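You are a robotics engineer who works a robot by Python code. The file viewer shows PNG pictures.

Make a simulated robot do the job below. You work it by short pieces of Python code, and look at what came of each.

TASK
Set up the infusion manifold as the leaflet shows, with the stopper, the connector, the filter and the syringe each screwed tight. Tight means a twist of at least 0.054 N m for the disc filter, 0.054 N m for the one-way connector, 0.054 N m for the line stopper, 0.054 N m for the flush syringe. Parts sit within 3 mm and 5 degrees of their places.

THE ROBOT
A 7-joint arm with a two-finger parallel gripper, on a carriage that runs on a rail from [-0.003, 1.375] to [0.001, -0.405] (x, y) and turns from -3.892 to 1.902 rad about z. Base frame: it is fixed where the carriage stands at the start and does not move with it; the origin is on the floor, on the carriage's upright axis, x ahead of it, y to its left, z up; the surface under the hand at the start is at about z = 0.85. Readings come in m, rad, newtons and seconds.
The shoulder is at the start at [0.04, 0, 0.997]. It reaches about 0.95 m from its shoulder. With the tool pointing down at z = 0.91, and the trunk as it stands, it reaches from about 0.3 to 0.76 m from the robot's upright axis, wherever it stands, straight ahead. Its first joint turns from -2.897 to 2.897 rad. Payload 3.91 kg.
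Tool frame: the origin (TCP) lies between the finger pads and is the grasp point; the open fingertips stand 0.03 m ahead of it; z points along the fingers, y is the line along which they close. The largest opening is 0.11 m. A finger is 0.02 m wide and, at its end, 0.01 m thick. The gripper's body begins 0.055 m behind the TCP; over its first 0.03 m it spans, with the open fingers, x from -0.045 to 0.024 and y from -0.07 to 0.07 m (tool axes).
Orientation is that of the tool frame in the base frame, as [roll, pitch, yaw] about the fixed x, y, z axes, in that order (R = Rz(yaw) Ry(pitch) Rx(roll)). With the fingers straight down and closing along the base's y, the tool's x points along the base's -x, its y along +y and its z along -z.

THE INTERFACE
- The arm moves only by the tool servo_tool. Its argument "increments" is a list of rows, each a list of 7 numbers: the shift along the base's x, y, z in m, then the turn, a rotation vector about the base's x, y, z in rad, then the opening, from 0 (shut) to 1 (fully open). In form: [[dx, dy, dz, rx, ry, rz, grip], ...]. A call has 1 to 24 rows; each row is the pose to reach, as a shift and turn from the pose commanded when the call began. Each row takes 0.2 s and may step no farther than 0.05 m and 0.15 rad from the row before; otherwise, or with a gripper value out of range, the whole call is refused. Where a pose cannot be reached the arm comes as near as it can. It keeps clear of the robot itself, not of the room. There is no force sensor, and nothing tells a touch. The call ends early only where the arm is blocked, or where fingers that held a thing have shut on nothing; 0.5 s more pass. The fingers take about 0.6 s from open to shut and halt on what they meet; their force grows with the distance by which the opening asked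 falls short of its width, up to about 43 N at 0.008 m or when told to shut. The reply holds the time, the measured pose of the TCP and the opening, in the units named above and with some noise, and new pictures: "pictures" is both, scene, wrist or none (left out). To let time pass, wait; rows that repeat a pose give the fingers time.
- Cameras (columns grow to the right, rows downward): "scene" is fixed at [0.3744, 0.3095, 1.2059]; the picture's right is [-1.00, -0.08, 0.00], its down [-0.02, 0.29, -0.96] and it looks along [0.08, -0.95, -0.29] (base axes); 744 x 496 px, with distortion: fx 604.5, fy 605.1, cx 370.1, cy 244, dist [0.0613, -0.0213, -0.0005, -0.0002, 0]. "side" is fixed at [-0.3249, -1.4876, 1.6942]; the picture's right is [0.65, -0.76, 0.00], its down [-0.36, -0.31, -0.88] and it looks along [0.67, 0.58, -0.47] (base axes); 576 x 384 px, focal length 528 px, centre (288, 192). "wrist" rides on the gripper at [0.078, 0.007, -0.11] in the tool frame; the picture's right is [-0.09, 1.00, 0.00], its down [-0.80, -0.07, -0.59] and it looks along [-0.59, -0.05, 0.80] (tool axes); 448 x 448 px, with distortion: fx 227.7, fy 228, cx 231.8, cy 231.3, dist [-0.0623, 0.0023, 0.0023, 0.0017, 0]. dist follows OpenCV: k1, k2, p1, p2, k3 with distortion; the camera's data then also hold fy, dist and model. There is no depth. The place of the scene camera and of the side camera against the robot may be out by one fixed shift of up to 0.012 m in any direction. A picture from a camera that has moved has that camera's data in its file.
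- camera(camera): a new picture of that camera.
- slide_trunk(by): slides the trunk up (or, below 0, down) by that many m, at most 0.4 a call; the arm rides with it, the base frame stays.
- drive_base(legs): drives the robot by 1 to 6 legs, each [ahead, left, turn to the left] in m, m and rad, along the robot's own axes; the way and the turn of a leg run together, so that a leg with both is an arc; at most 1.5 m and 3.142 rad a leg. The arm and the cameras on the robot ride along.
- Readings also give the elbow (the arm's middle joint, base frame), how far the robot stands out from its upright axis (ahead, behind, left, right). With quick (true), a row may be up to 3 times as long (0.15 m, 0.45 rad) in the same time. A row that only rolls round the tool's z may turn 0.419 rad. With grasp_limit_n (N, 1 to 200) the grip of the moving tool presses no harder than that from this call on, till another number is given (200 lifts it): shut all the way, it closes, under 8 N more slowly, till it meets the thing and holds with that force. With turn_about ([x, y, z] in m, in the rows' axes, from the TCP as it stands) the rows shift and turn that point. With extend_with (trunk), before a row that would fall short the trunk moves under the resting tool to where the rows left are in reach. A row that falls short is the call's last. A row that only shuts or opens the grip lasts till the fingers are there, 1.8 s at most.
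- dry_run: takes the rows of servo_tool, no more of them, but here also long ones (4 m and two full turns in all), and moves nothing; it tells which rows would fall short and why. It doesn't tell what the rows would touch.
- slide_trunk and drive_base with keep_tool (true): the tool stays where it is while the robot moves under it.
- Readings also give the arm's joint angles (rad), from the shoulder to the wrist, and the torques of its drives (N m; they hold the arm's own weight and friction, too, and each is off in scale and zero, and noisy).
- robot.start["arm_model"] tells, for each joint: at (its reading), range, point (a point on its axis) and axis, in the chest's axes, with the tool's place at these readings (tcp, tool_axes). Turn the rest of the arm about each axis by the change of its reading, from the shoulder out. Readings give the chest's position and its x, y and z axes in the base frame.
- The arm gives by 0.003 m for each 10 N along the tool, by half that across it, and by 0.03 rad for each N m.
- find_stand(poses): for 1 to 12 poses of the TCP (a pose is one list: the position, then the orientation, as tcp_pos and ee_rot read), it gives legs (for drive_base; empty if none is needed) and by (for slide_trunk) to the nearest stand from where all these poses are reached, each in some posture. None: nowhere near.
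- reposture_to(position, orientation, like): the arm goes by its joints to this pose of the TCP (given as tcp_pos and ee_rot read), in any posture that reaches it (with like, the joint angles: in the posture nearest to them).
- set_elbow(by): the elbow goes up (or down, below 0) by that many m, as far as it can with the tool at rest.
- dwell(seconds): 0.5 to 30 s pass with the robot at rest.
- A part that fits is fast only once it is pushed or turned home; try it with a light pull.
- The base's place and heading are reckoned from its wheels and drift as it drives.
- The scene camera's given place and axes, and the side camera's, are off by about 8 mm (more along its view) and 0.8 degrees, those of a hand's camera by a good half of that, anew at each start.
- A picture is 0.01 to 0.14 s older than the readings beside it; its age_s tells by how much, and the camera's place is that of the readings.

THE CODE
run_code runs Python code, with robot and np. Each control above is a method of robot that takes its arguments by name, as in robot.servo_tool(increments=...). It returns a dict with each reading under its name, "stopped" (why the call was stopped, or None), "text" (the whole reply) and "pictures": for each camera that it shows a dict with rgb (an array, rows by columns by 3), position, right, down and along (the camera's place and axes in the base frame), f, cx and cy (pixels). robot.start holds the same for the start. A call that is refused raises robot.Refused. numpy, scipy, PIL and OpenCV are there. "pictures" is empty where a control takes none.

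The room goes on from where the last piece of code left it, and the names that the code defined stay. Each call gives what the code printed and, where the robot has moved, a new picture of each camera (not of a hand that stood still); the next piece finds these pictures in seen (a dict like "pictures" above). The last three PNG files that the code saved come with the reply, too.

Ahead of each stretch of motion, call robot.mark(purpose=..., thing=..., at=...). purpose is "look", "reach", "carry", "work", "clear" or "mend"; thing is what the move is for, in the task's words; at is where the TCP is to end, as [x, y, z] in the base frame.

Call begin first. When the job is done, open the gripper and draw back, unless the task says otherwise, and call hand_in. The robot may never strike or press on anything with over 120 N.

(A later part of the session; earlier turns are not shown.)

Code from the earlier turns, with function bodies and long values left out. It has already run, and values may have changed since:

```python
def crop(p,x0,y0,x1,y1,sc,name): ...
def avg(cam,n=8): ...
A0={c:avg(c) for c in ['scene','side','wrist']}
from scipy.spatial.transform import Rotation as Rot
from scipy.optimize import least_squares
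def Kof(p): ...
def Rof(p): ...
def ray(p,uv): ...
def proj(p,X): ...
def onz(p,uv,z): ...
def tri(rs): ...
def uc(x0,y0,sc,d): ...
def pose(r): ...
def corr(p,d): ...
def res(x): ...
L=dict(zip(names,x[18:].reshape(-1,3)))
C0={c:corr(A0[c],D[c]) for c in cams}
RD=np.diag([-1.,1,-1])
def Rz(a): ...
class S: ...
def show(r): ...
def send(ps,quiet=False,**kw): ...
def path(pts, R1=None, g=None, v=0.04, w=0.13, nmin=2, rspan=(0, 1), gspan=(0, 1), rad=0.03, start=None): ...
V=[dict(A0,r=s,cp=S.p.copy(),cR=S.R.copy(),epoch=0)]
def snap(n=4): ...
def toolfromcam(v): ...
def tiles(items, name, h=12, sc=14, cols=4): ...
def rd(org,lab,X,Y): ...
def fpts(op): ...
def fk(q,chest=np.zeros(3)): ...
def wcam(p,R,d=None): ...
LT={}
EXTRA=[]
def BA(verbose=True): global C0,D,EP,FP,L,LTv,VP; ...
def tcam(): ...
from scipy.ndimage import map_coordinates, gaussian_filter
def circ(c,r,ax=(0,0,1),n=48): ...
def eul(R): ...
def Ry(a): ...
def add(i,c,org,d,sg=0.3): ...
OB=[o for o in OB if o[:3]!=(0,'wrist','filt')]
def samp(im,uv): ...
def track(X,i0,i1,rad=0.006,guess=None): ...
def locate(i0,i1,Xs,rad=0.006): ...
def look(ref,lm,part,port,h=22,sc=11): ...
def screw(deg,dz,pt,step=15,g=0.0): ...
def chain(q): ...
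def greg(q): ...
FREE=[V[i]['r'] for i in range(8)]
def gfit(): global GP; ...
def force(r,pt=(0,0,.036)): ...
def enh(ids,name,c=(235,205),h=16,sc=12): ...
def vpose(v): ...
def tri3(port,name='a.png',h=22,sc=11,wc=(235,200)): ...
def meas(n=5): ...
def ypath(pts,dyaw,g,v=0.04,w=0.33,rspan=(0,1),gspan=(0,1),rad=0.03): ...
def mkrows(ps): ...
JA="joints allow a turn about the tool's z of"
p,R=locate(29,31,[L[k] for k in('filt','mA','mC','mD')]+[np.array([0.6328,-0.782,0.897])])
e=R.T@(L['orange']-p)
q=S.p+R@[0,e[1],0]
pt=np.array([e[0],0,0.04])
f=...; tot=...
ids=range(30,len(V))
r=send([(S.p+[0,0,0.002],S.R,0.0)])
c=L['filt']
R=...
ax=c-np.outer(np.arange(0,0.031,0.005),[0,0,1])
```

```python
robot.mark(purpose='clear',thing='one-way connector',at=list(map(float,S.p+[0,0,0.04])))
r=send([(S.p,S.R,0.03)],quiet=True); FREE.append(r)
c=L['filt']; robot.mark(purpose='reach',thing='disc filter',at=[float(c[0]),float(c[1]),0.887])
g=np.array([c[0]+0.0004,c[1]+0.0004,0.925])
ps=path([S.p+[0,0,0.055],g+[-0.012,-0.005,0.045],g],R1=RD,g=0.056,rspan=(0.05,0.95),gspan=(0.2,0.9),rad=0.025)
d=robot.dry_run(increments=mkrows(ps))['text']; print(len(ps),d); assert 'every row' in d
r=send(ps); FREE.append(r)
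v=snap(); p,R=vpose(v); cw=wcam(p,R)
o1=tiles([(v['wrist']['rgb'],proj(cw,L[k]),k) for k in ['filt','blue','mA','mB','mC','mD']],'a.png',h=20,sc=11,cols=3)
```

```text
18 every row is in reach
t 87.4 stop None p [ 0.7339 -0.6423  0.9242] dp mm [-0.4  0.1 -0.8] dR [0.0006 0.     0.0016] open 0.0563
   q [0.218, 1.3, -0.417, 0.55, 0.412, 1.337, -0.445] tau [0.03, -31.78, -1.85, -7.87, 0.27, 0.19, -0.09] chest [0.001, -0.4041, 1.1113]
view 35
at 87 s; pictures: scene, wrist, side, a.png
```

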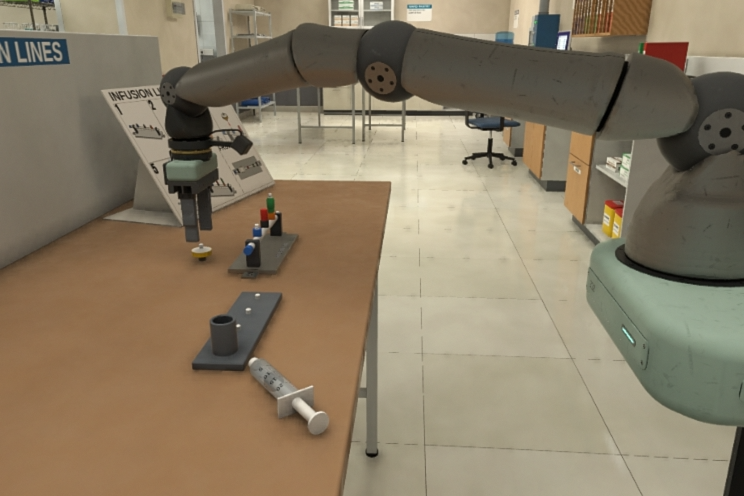

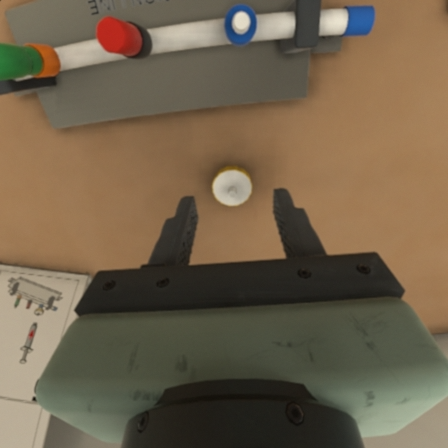

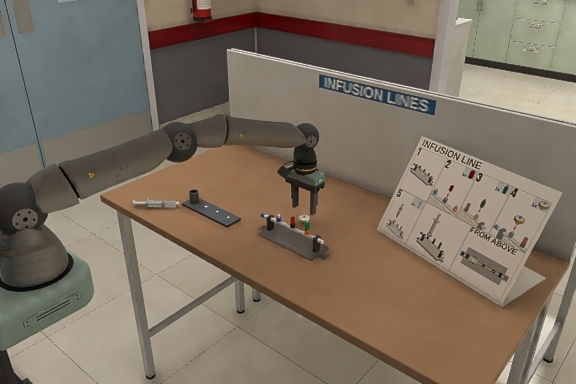

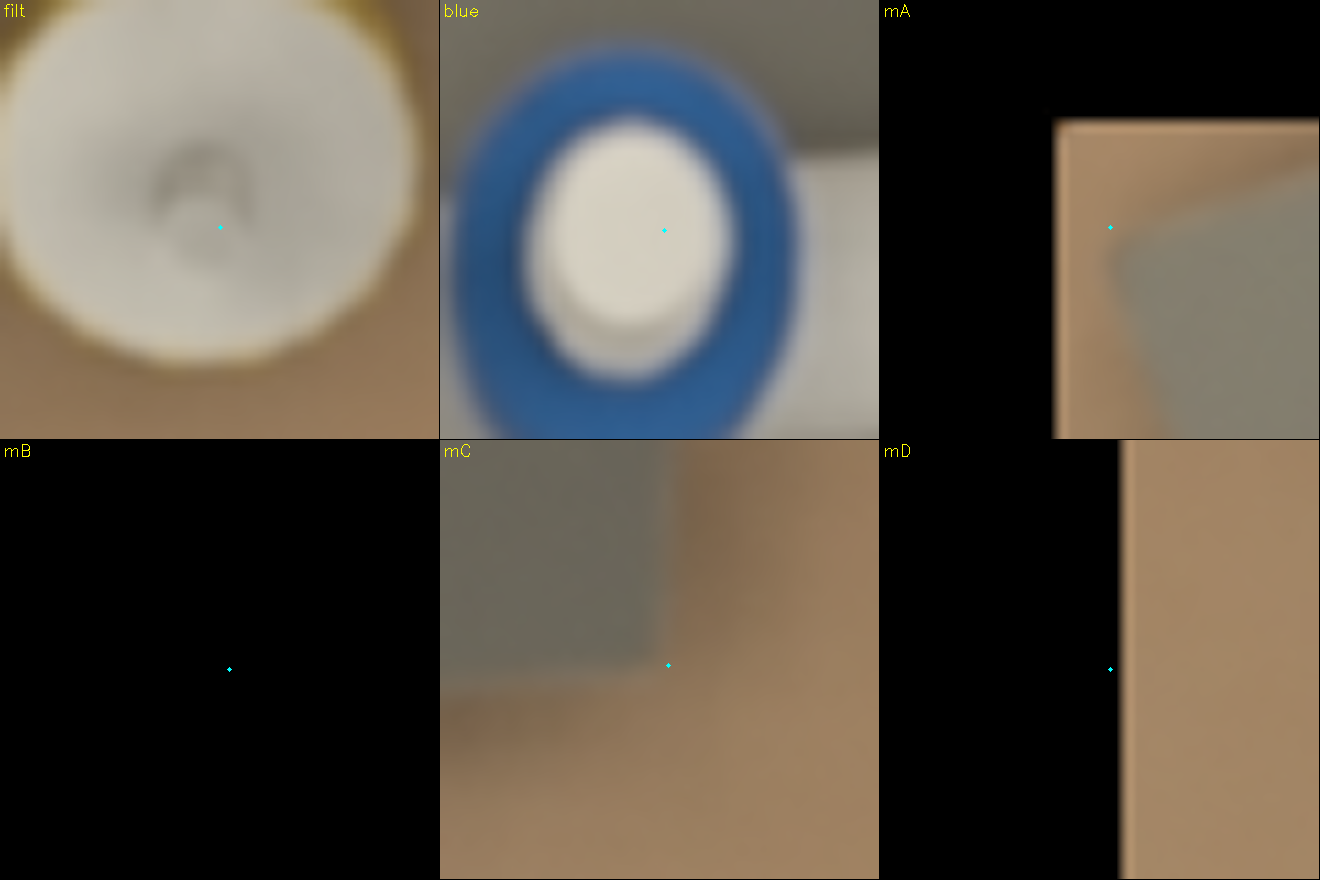

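```python
L['mD']=L['mA']+L['mC']-L['mB']
add(35,'wrist',o1,dict(filt=(203,236),blue=(639,221)),0.35); add(35,'wrist',o1,dict(mA=(1109,252),mC=(667,679)),0.5)
def disc(im,cam,c,r0=0.0155,ax=(0,0,1),dr=0.004,keep=None):
    c=np.array(c,float)
    for it in range(2):
        U=circ([0,0,0],1,ax,60); rs=np.linspace(r0-dr,r0+dr,81); E=[];UU=[]
        for u in U:
            if keep and not keep(u): continue
            b=gaussian_filter(samp(im,proj(cam,c+np.outer(rs,u)))[:,2],3); E.append(rs[np.argmin(np.gradient(b))]);UU.append(u)
        UU=np.array(UU);E=np.array(E); B=np.array([U[0],U[15]])
        so=least_squares(lambda x:(UU@B.T@x[:2]+x[2]-E)/2e-4,[0,0,r0],loss='soft_l1',x_scale=1e-3); c=c+so.x[:2]@B; r0=so.x[2]; dr=0.002
    return c,r0,np.median(np.abs(so.fun))*.2
L['disc']=L['filt']-[0,0,0.0095]
for i in (4,5,6,27,35):
    cam=wcam(*(VP.get(i) or vpose(V[i]))); cc,rr,e=disc(V[i]['wrist']['rgb'],cam,L['disc']); print(i,cc,rr,e); OB.append((i,'wrist','disc',tuple(proj(cam,cc)),0.25))
EXTRA.append(lambda Ld:(Ld['disc']-Ld['filt'])[:2]/0.0001)
BA(False); p,R=VP[35]; print(L['disc'],'tool',p,p-S.p)
tg=np.r_[S.p[:2]+L['disc'][:2]-p[:2],0.8872]; print(tg)
r=send(path([tg+[0,0,0.018],tg],g=0.046,v=0.02)); FREE.append(r)
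v=snap(); p,R=vpose(v); zt=(R.T@(L['disc']-p))[2]
print(disc(v['wrist']['rgb'],tcam(),[0,0,zt])); o1=tri3('filt',h=36,sc=6,wc=(235,205))
```

```text
4 [ 0.7336 -0.6436  0.8676] 0.016683202024511606 0.46359178066595474
5 [ 0.7331 -0.6433  0.8676] 0.01657304946128508 0.18184702521076812
6 [ 0.7341 -0.6433  0.8676] 0.016467176420072675 0.11986519807236605
27 [ 0.734  -0.6441  0.8676] 0.016419977427860798 0.11154003101367278
35 [ 0.734  -0.6443  0.8676] 0.016361197531169172 0.0956424542104678
cost 73.14152611895433 HE [-0.0011  0.0028 -0.0099  0.0052  0.0035  0.0039] sd [0.0003 0.0004 0.0004 0.0016 0.0012 0.0013] ep [ 0.0022  0.0008 -0.0002 -0.0017] fp [-0.0001 -0.0006  0.0006]
black [ 0.6326 -0.683   0.918 ] [0.21 0.21 0.5 ]
blue [ 0.6324 -0.631   0.9181] [0.23 0.25 0.51]
conn [ 0.5899 -0.3444  0.8925] [0.39 0.45 0.63]
cup [ 0.5915 -0.3083  0.8986] [0.5  0.52 0.7 ]
filt [ 0.7338 -0.6438  0.8783] [0.29 0.28 0.67]
orange [ 0.6328 -0.7351  0.918 ] [0.24 0.22 0.51]
stop [ 0.4896 -0.3508  0.8672] [0.52 0.61 0.68]
cb [0.0013 0.0002 0.0396]
sb [0.0005 0.0003 0.0363]
[ 0.7339 -0.6438  0.8677] tool [ 0.734  -0.6422  0.9247] [-0.0003  0.0002 -0.0003]
[ 0.7342 -0.644   0.8872]
t 88.7 stop None p [ 0.7331 -0.6456  0.8875] dp mm [-1.1 -1.6  0.3] dR [0.0006 0.     0.0006] open 0.0468
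   q [0.227, 1.354, -0.407, 0.538, 0.414, 1.292, -0.445] tau [0.11, -32.15, -1.76, -7.87, 0.19, 0.21, -0.15] chest [0.0011, -0.4041, 1.1113]
view 36
(array([0.0003, 0.0009, 0.0199]), np.float64(0.01620411411460765), np.float64(0.10020763429299112))
at 89 s; pictures: scene, wrist, side, a.png
```

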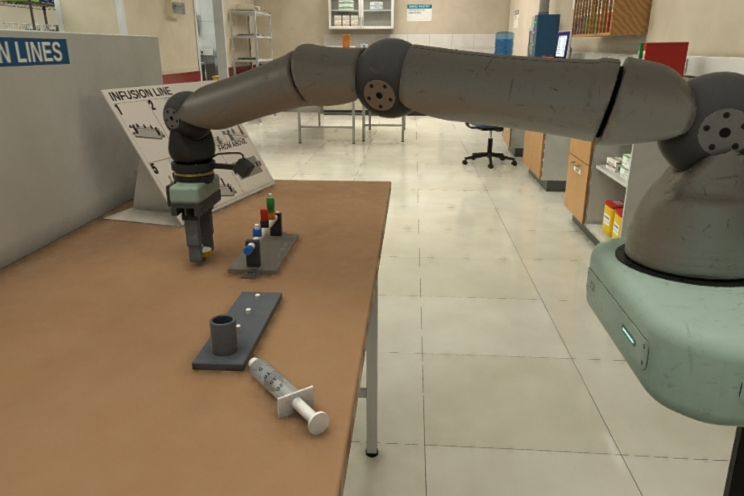

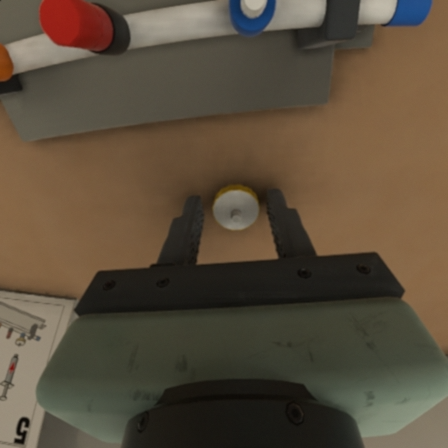

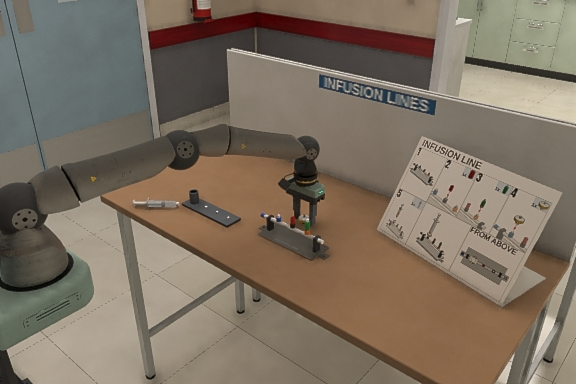

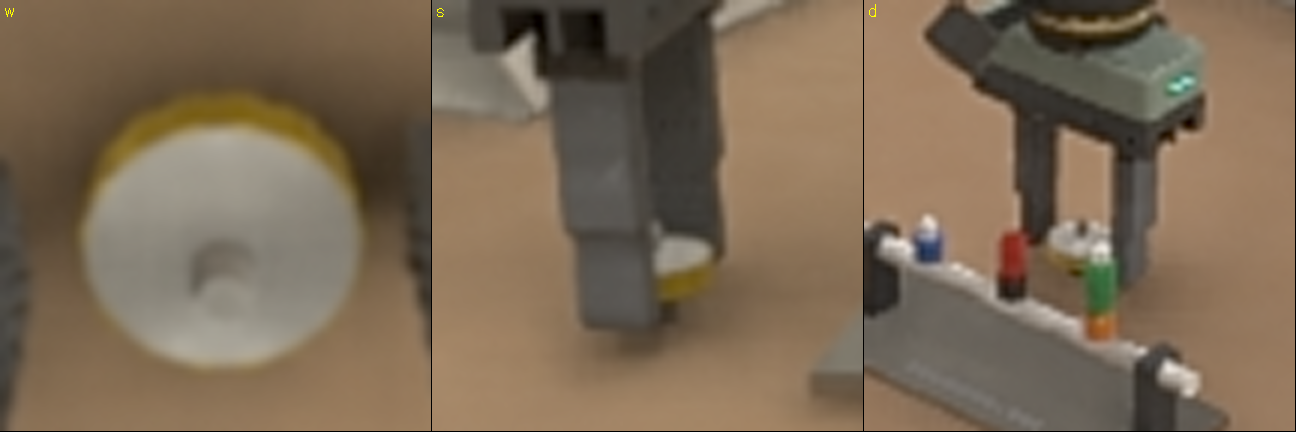

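```python
q=S.p+[0,0.0007,0]
r=send([(q,S.R,0.043),(q,S.R,0.0)],grasp_limit_n=10); v=snap(); print(disc(v['wrist']['rgb'],tcam(),[0,0,zt]))
tg=L['blue']+[0.0004,0.0005,0.0385+0.03]
robot.mark(purpose='carry',thing='disc filter',at=list(map(float,tg-[0,0,0.032])))
ps=path([S.p+[-0.002,0,0.035],[0.70,-0.64,0.995],tg],R1=Rz(135)@RD,g=0.0,w=0.14,rspan=(0.1,1),rad=0.04)
d=robot.dry_run(increments=mkrows(ps))['text']; print(len(ps),d); assert 'every row' in d and 0.03<r['opening']<0.037
r=send(ps); FREE.append(r)
v=snap(); p,R=vpose(v); cw=wcam(p,R); dc=disc(v['wrist']['rgb'],tcam(),[0,0,zt]); print(dc)
axp=dc[0]+np.array([[0,0,-.0106],[0,0,0],[0,0,.0187]])
o1=tiles([(v['wrist']['rgb'],proj(cw,L[k]),k) for k in ['blue','mA','mC','mD']]+[(v['wrist']['rgb'],proj(tcam(),axp[0]),'ft'),(V[36]['wrist']['rgb'],proj(tcam(),[.0003,.0009,zt-.0106]),'ft0'),(v['scene']['rgb'],proj(C0['scene'],p+R@[0,0,.024]),'s',proj(C0['scene'],p+axp@R.T)),(v['side']['rgb'],proj(C0['side'],p+R@[0,0,.024]),'d',proj(C0['side'],p+axp@R.T))],'a.png',h=14,sc=12)
```

```text
t 90.2 stop None p [ 0.7334 -0.6434  0.8886] dp mm [-0.8 -0.1  1.4] dR [0.0006 0.     0.0006] open 0.0325
   q [0.225, 1.351, -0.407, 0.545, 0.414, 1.288, -0.445] tau [0.15, -31.76, -1.84, -8.1, 0.18, 0.29, -0.13] chest [0.0012, -0.4041, 1.1113]
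view 37
(array([ 0.0001, -0.0002,  0.0199]), np.float64(0.016083030973934292), np.float64(0.11992667524233536))
19 every row is in reach
t 94.6 stop None p [ 0.6326 -0.6322  0.9863] dp mm [-0.2 -1.7 -0.3] dR [ 0.0017  0.004  -0.0036] open 0.0323
   q [0.319, 0.824, -0.072, 1.279, 0.059, 1.044, -2.758] tau [0.02, -26.45, -0.58, -8.58, 0.23, 0.35, -0.08] chest [0.0012, -0.4041, 1.1111]
view 38
(array([0.0001, 0.    , 0.0199]), np.float64(0.015915807240134947), np.float64(0.11289251930285751))
at 95 s; pictures: scene, wrist, side, a.png
```

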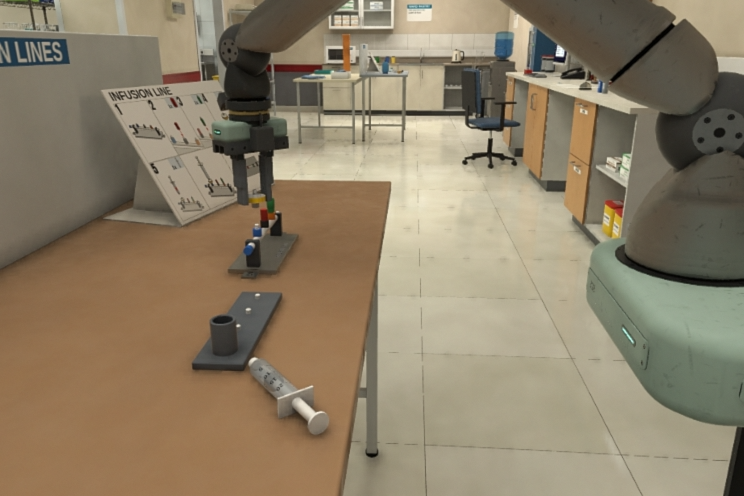

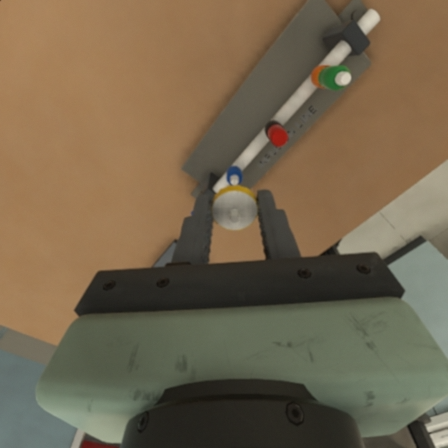

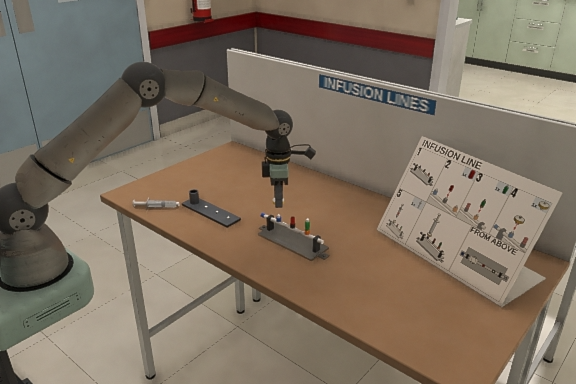

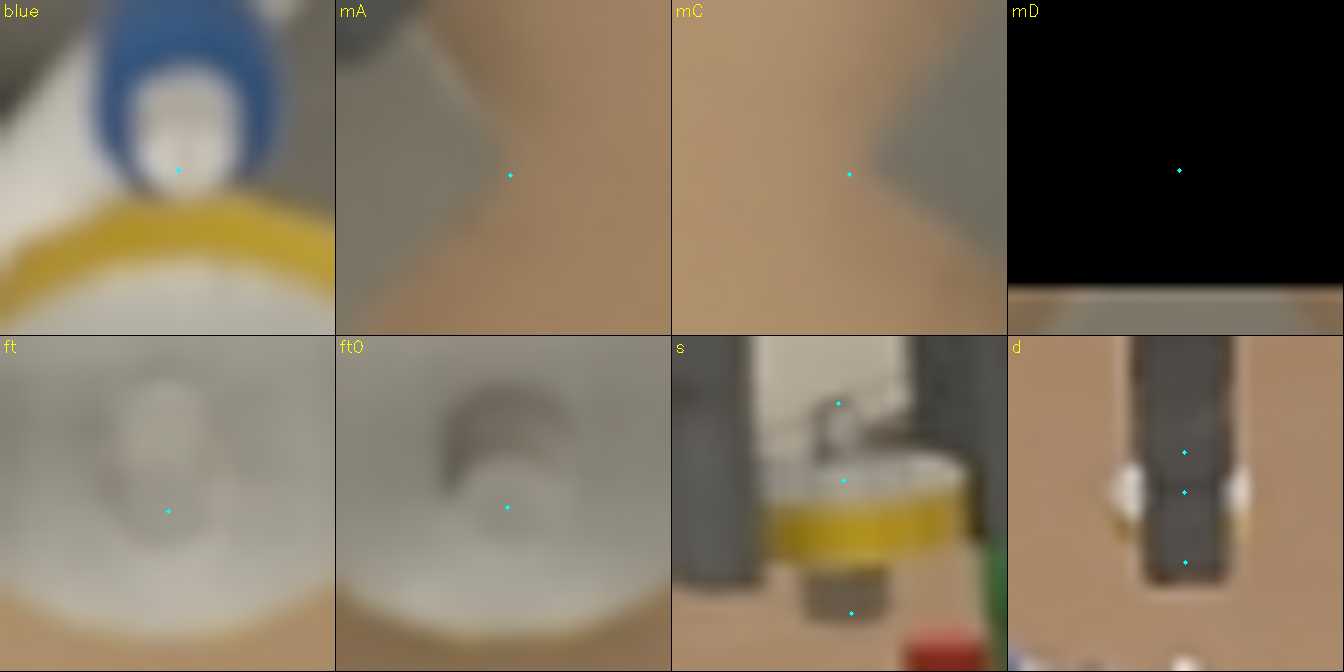

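```python
add(38,'wrist',o1,dict(blue=(188,160)),0.3); add(38,'wrist',o1,dict(mA=(516,163),mC=(862,167)),0.5)
LT['fb']=(np.array([0.0001,0,0.0385]),np.array([.0004,.0002,.0007]))
OB.append((38,'scene','fb',rd(o1,'s',846,613),0.3))
BA(False); p,R=VP[38]; e=L['blue']-(p+R@LTv['fb']); print('tool',p-S.p,'port-fb',e)
r=send(path([S.p+e*[1,1,0]+[0,0,e[2]+0.003]],v=0.014)); FREE.append(r)
L['stop2']=L['black']+[0,0,0.0115]; L['conn2']=L['orange']+[0,0,0.028]
v=snap(); p,R=locate(38,39,[L[k] for k in('stop2','mA','mC','conn2')]+[np.array([0.603,-0.683,0.8552])]); e=L['blue']-(p+R@LTv['fb']); print('port-fb',e)
o1=tri3('blue')
```

```text
cost 76.27556176599434 HE [-0.0011  0.0028 -0.0098  0.0049  0.0034  0.0039] sd [0.0002 0.0003 0.0004 0.0016 0.0012 0.0013] ep [ 0.0022  0.0009 -0.0002 -0.0018] fp [-0.0001 -0.0005  0.0006]
black [ 0.6326 -0.6832  0.918 ] [0.2  0.2  0.46]
blue [ 0.6324 -0.6312  0.918 ] [0.2  0.23 0.47]
conn [ 0.59   -0.3444  0.8925] [0.38 0.46 0.61]
cup [ 0.5916 -0.3084  0.8985] [0.5  0.53 0.68]
filt [ 0.7338 -0.6439  0.8783] [0.28 0.27 0.65]
orange [ 0.6328 -0.7352  0.9179] [0.23 0.22 0.47]
stop [ 0.4896 -0.3508  0.8671] [0.52 0.61 0.66]
cb [0.0013 0.0001 0.0396]
fb [ 0.0002 -0.      0.0385]
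sb [0.0005 0.0003 0.0363]
tool [-0.0001 -0.0003  0.0002] port-fb [-0.0003 -0.0003 -0.0302]
t 95.7 stop None p [ 0.6313 -0.6311  0.9581] dp mm [-1.2 -0.3 -1.3] dR [-0.0011  0.004   0.0044] open 0.0323
   q [0.325, 0.859, -0.063, 1.297, 0.056, 0.991, -2.765] tau [-0.01, -27.24, -0.19, -7.86, 0.19, 0.18, -0.08] chest [0.0012, -0.4041, 1.1111]
view 39
ncc [np.float64(0.932), np.float64(0.985), np.float64(0.992), np.float64(0.977), np.float64(0.972)]
res px [ 0.02  0.41  0.7   0.96  0.66  1.08  0.26 -0.07 -1.92 -2.61] tool [ 0.6321 -0.6316  0.9586] vs cmd [-0.36 -0.8  -0.78] [-0.0032 -0.0104  0.0029]
port-fb [-0.0003  0.0006 -0.002 ]
at 96 s; pictures: scene, wrist, side, a.png
```

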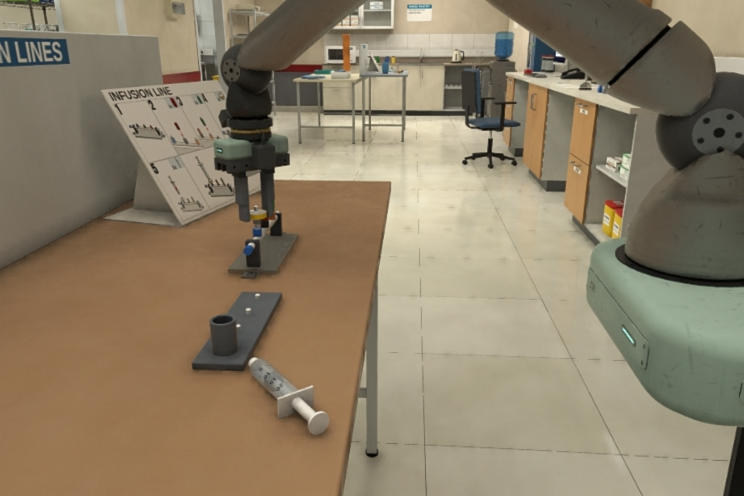

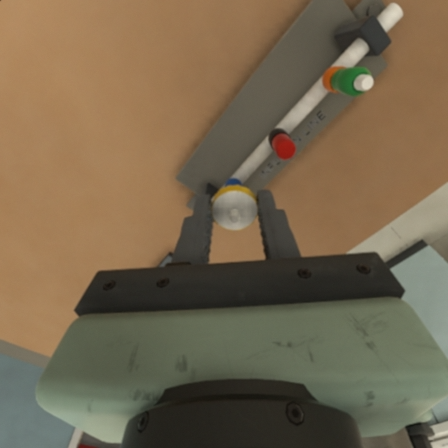

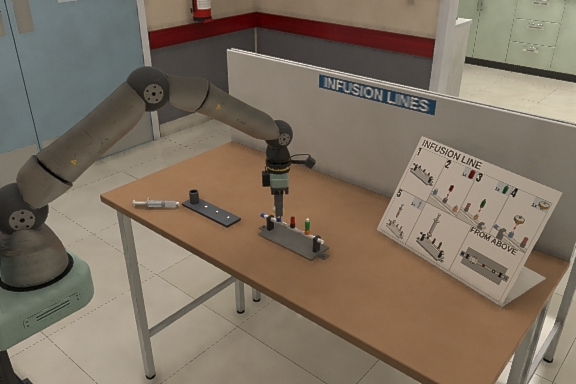

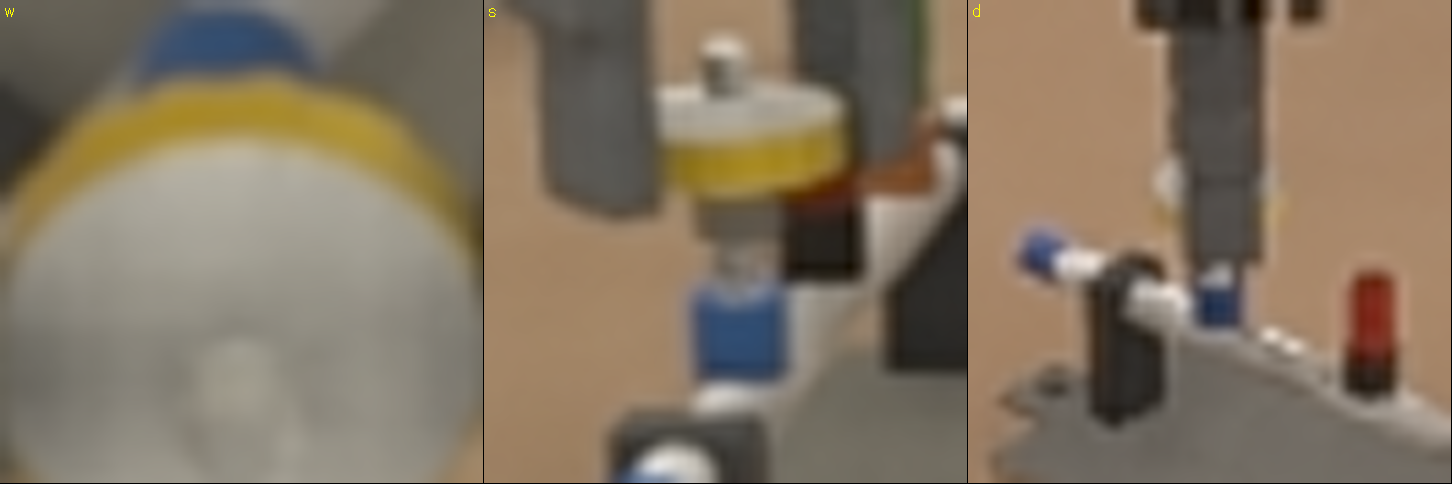

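```python
LM=[L[k] for k in('stop2','mA','mC','conn2')]+[np.array([0.603,-0.715,0.8552])]
p,R=locate(38,39,LM); e=L['blue']-(p+R@LTv['fb']); print('port-fb',e)
assert np.abs(e[:2]).max()<0.0012
robot.mark(purpose='work',thing='disc filter',at=list(map(float,S.p-[0,0,0.009])))
r=send(path([S.p+e+[0,0,-0.0015-0.0025]],v=0.004)); print(force(r))
v=snap(); p,R=locate(39,40,LM); print('port-fb',L['blue']-(p+R@LTv['fb']),disc(v['wrist']['rgb'],tcam(),[0,0,zt])); o1=tri3('blue')
```

```text
ncc [np.float64(0.932), np.float64(0.985), np.float64(0.992), np.float64(0.977), np.float64(0.96)]
res px [-0.12 -0.07 -0.03 -0.06  0.06  0.03  0.13  0.07 -0.08  0.  ] tool [ 0.6323 -0.6315  0.9594] vs cmd [-0.17 -0.78 -0.02] [-0.0003  0.0012  0.0043]
port-fb [-0.      0.0005 -0.0028]
t 96.7 stop None p [ 0.6318 -0.6317  0.9552] dp mm [-0.6 -1.4  2.6] dR [-0.0018  0.0032  0.0024] open 0.0323
   q [0.325, 0.866, -0.063, 1.297, 0.056, 0.984, -2.763] tau [-0.37, -23.19, 1.12, -5.63, 0.48, 0.32, -0.18] chest [0.0008, -0.4041, 1.1112]
[ 0.334  1.737 -6.519 -0.072]
view 40
ncc [np.float64(0.954), np.float64(0.976), np.float64(0.995), np.float64(0.996), np.float64(0.969)]
res px [ 0.1   0.13 -0.11 -0.09 -0.12 -0.1  -0.03 -0.03  0.11  0.05] tool [ 0.6326 -0.6316  0.9554] vs cmd [ 0.18 -1.33  2.77] [-0.0004  0.0002  0.0026]
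port-fb [-0.0004  0.0006  0.0012] (array([ 0.0002, -0.0001,  0.0199]), np.float64(0.015941744904689026), np.float64(0.1247550918288716))
at 97 s; pictures: scene, wrist, side, a.png
```

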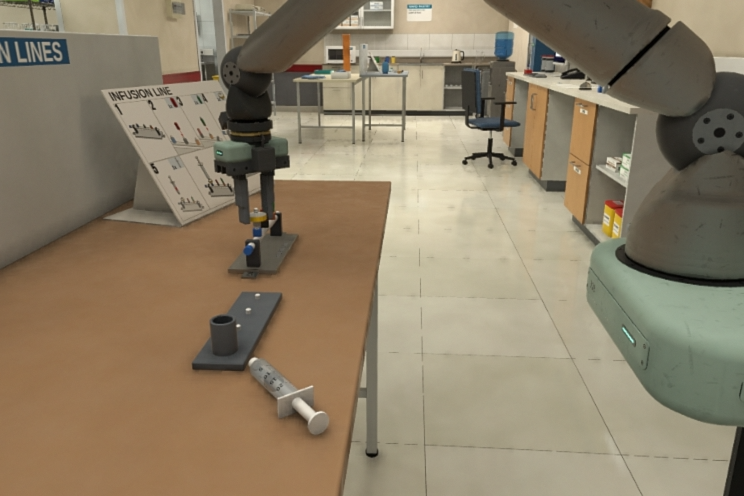

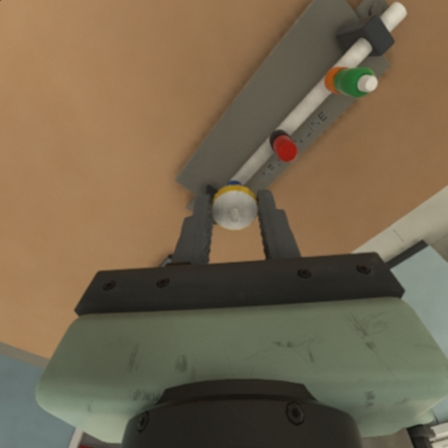

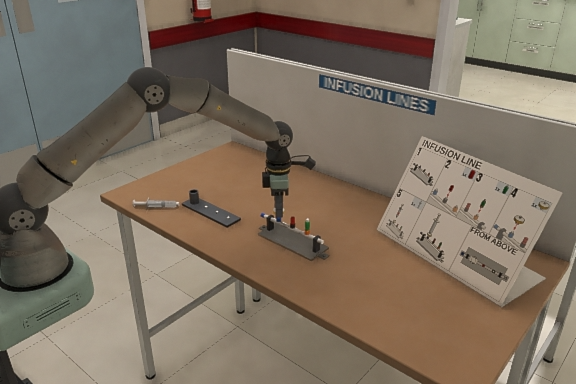

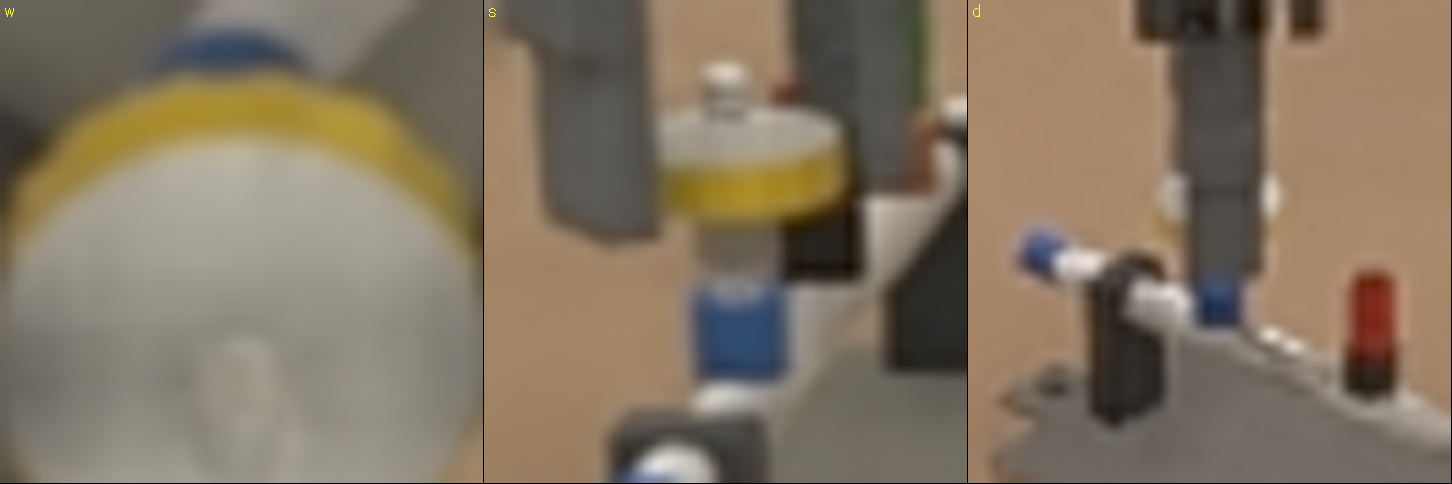

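```python
pt=np.array([0.0002,0.0,0.0385])
r=send(screw(150,[0,-0.0004,-0.0007],pt)); f=force(r); print(f)
assert f[2]>-9 and not r['stopped']
r=send(screw(180,-0.0012,pt)); print(force(r),r.get(JA))
v=snap(); o1=tri3('blue'); print(disc(v['wrist']['rgb'],tcam(),[0,0,zt]))
```

```text
t 99.1 stop None p [ 0.6312 -0.6322  0.9534] dp mm [-1.6 -1.3  1.5] dR [0.0018 0.0006 0.0012] open 0.0323
   q [0.003, 0.962, -0.637, 1.297, 0.592, 1.072, -0.464] tau [0.1, -23.82, -4.15, -5.85, 0.28, 0.14, -0.13] chest [0.0001, -0.4025, 1.1126]
[ 0.529 -0.406 -4.926 -0.01 ]
t 101.9 stop None p [ 0.6316 -0.6315  0.9535] dp mm [-0.8 -0.7  2.8] dR [-0.0037  0.0041  0.0018] open 0.0323
   q [-0.206, 1.192, -1.141, 1.297, 1.066, 1.295, 2.459] tau [0.49, -23.62, -6.64, -3.88, 0.15, 0.17, -0.09] chest [0.0002, -0.4026, 1.1128]
[ 0.047 -0.475 -5.397  0.019] [0.524, -6.283]
view 41
(array([ 0.0004, -0.    ,  0.0199]), np.float64(0.01585299476113729), np.float64(0.18341653432257105))
at 102 s; pictures: scene, wrist, side, a.png
```

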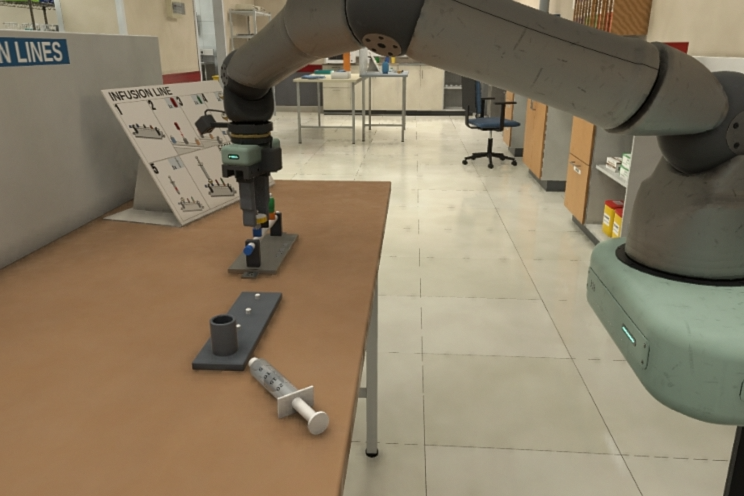

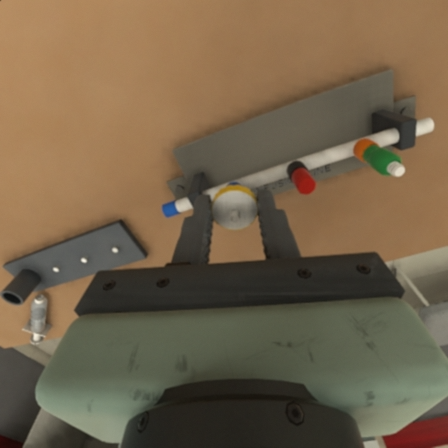

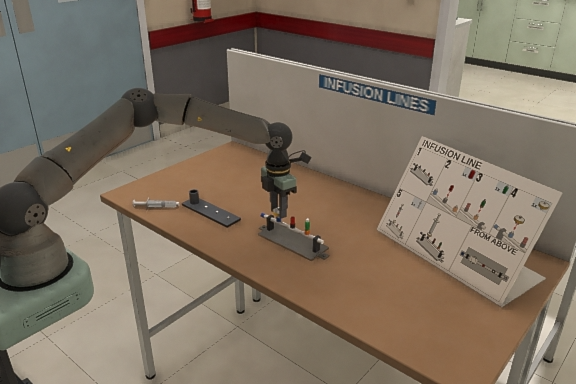

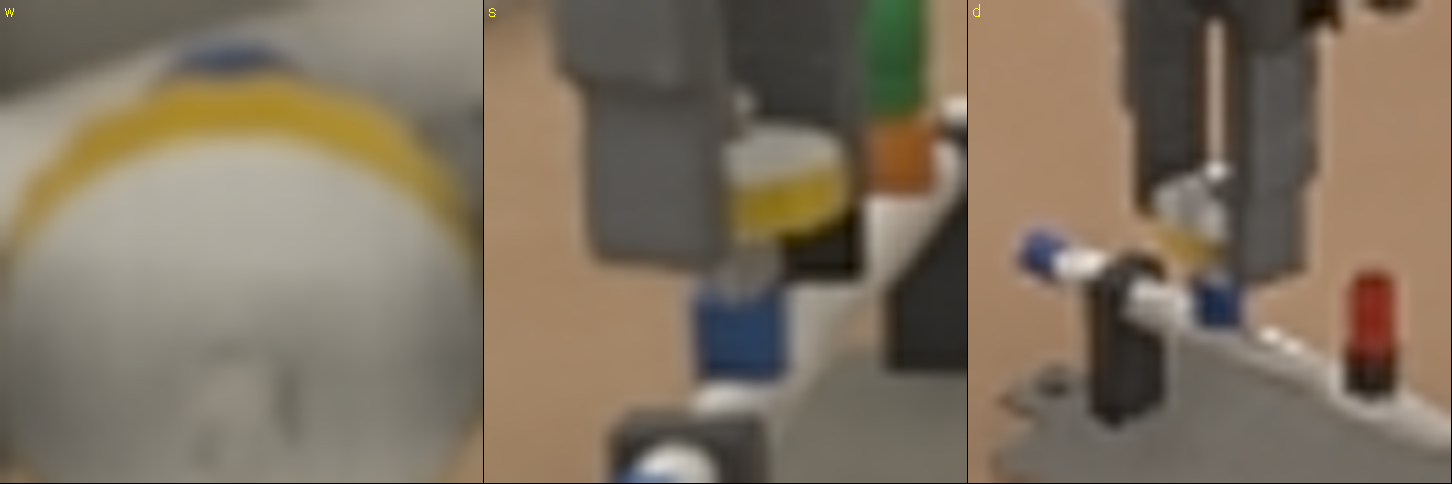

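```python
q=S.p+[0,0,0.0021]
r=send([(q,S.R,0.0),(q,S.R,0.043)],quiet=True); FREE.append(r)
r=send(screw(-300,0,pt,step=22,g=0.043)); FREE.append(r); gfit()
v=snap(); e=disc(v['wrist']['rgb'],tcam(),[0,0,zt])[0]; print(e)
assert abs(e[1])<0.0015
q=S.p+S.R@[0,e[1],0]; pt=np.array([e[0],0,0.0385])
r=send([(q,S.R,0.04),(q,S.R,0.0)],grasp_limit_n=9); print(force(r))
r=send(screw(165,-0.0012,pt)); f=force(r); print(495,f); v=snap()
tot=495; hi=0
for k in range(7):
    if f[3]>0.11 or hi>=2 or r['stopped']: break
    r=send(screw(15,-0.0001,pt,step=8),quiet=True); f=force(r); tot+=15; print(tot,'F,T',f,r['tcp_pos'],r['opening'],r.get(JA)); v=snap(); hi+=f[3]>0.075
ids=range(42,len(V))
o1=tiles([(V[i]['wrist']['rgb'],(235,205),str(i),[]) for i in ids],'a.png',h=28,sc=6)
o1=tiles([(V[i]['scene']['rgb'],proj(C0['scene'],L['blue']),str(i),[]) for i in ids],'b.png',h=16,sc=10)
```

```text
t 105.9 stop None p [ 0.6322 -0.6323  0.9537] dp mm [-0.3 -1.7  0.9] dR [-0.0022  0.0042  0.005 ] open 0.0436
   q [0.244, 0.878, -0.197, 1.292, 0.176, 0.993, -2.314] tau [0.4, -27.78, -1.23, -7.71, 0.26, 0.18, -0.1] chest [0.0012, -0.4027, 1.1105]
[ 3.7662  1.811   0.471   0.0038  0.2342 -1.4684  0.2134 -0.7893  0.2005  0.2555 -0.1096] [0.2679 0.3926 0.1546 0.232  0.0364 0.0684 0.0285]
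view 42
[0.0007 0.0011 0.0199]
t 106.9 stop None p [ 0.6313 -0.6316  0.9534] dp mm [-0.1 -0.7  0.6] dR [0.0029 0.0045 0.001 ] open 0.0326
   q [0.246, 0.874, -0.197, 1.295, 0.18, 0.993, -2.313] tau [1.14, -26.96, -2.62, -8.62, -0.06, -0.04, -0.15] chest [0.0011, -0.4026, 1.1106]
[ 0.511 -2.177 -0.303 -0.028]
t 109.6 stop None p [ 0.6305 -0.6316  0.9526] dp mm [-1.4  0.6  1. ] dR [ 0.0055 -0.0056 -0.0004] open 0.0326
   q [-0.073, 1.021, -0.801, 1.302, 0.752, 1.124, 0.237] tau [1.98, -26.81, -6.96, -7.14, 0.01, -0.12, -0.11] chest [0.0013, -0.4014, 1.1131]
495 [ 0.453 -2.249  0.394  0.008]
view 43
510 F,T [-1.967 -3.384 -0.112  0.013] [0.6303, -0.6317, 0.9525] 0.0326 [2.618, -4.363]
view 44
525 F,T [ 1.312 -2.852  0.009  0.061] [0.6304, -0.6318, 0.9523] 0.0326 [2.443, -4.712]
view 45
540 F,T [-1.637 -2.863 -0.023  0.115] [0.6301, -0.6318, 0.9522] 0.0326 [2.094, -4.887]
view 46
at 112 s; pictures: scene, wrist, side, a.png, b.png
```

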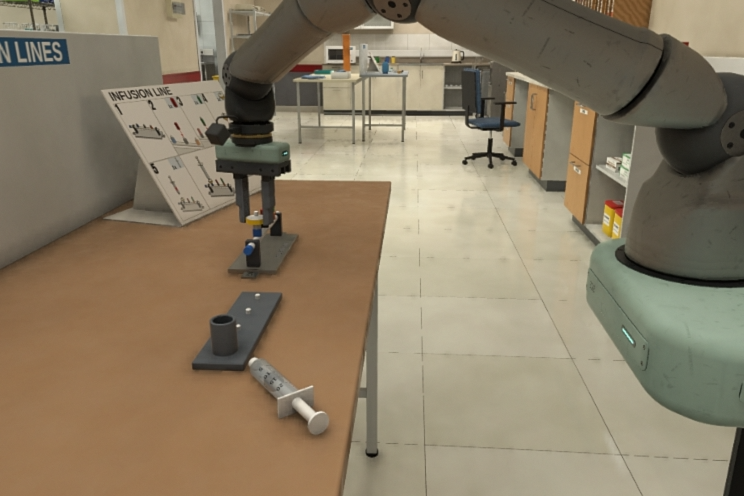

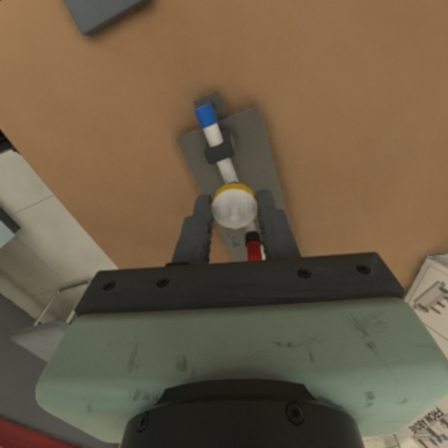

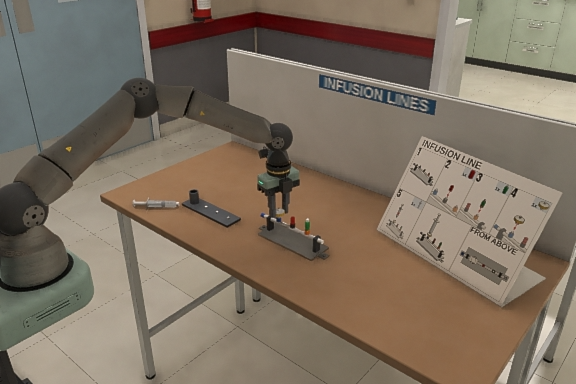

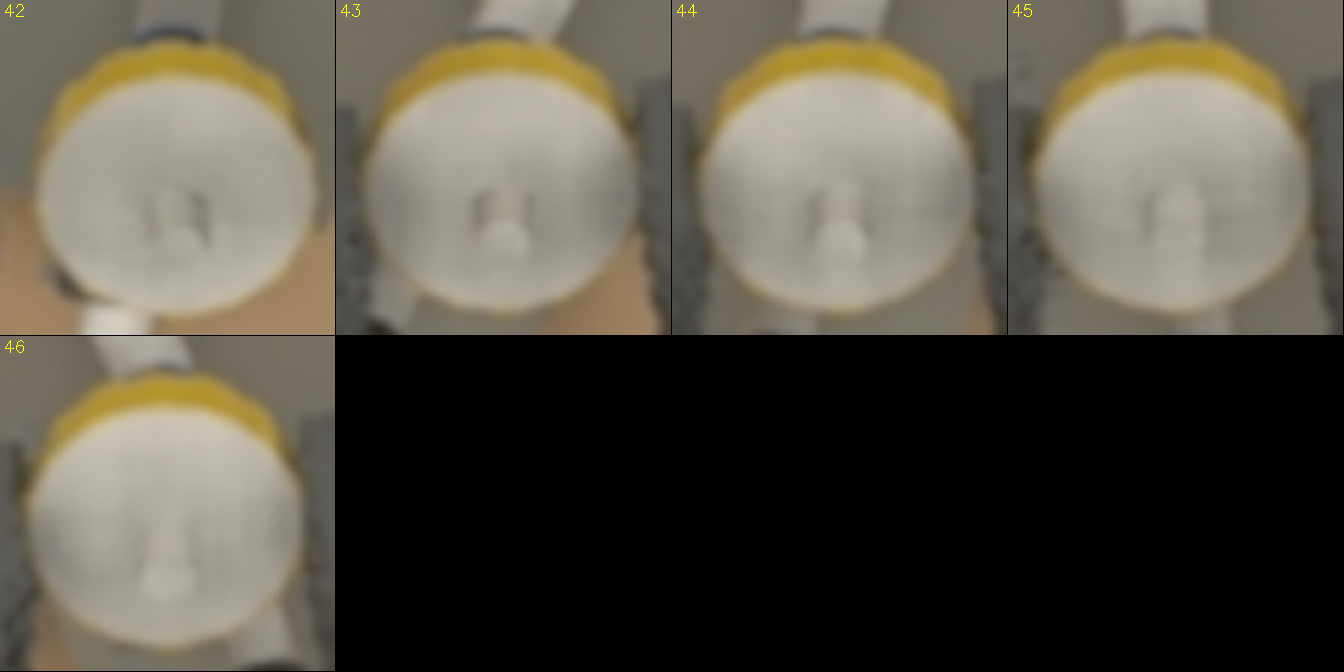

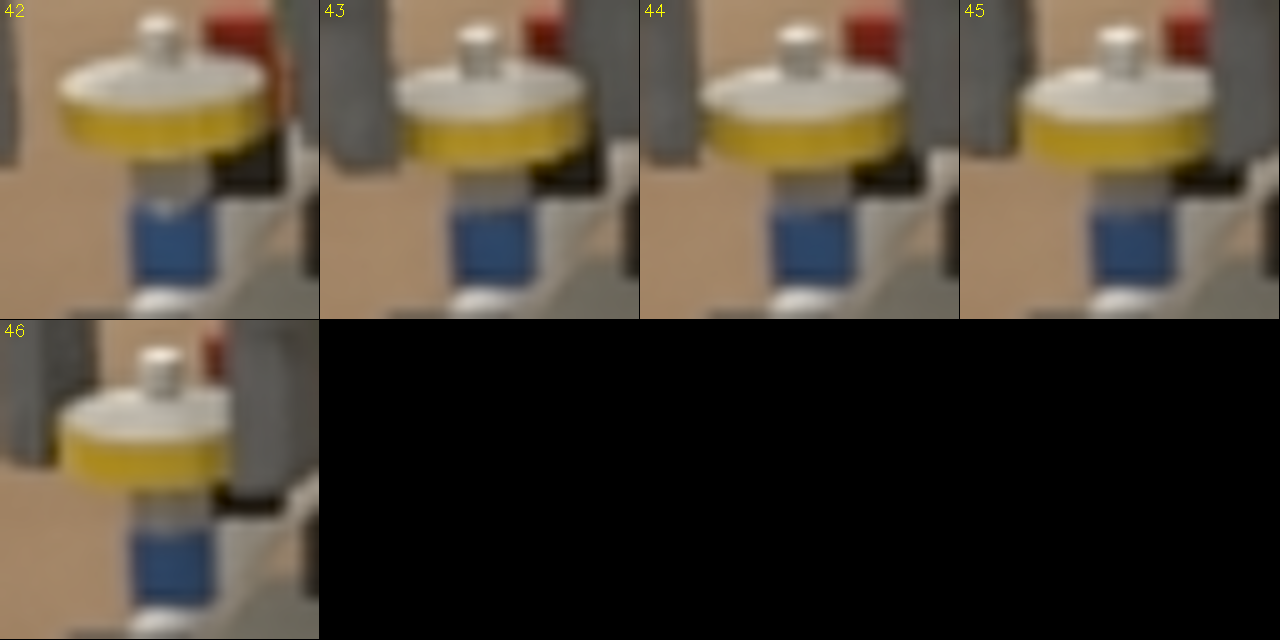

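```python
r=send(screw(3,[0,0.0006,0.0015],pt)); print('pull',force(r)); v=snap()
print('yaw',Rot.from_matrix(S.R@RD.T).as_rotvec(degrees=True)); print(L['pl'],L['tip'],np.linalg.norm(L['pl']-L['tip']))
crop(A0['scene'],240,350,340,440,12,'a.png')
crop(V[1]['wrist'],290,105,440,225,9,'b.png')
crop(V[4]['wrist'],270,0,400,100,10,'c.png')
```

```text
t 112.3 stop None p [ 0.6307 -0.6319  0.9525] dp mm [-0.7 -0.3 -0.3] dR [ 0.0043 -0.0062  0.0013] open 0.0325
   q [-0.131, 1.075, -0.932, 1.306, 0.878, 1.18, 1.011] tau [1.73, -28.19, -8.45, -6.47, 0.07, -0.3, 0.05] chest [0.0018, -0.4021, 1.1105]
pull [ 0.759 -2.403  2.481  0.161]
view 47
yaw [  -0.   -0. -108.]
[ 0.4608 -0.1698  0.8613] [ 0.5526 -0.2828  0.8598] 0.14570631824955382
at 112 s; pictures: scene, wrist, side, a.png, b.png, c.png
```

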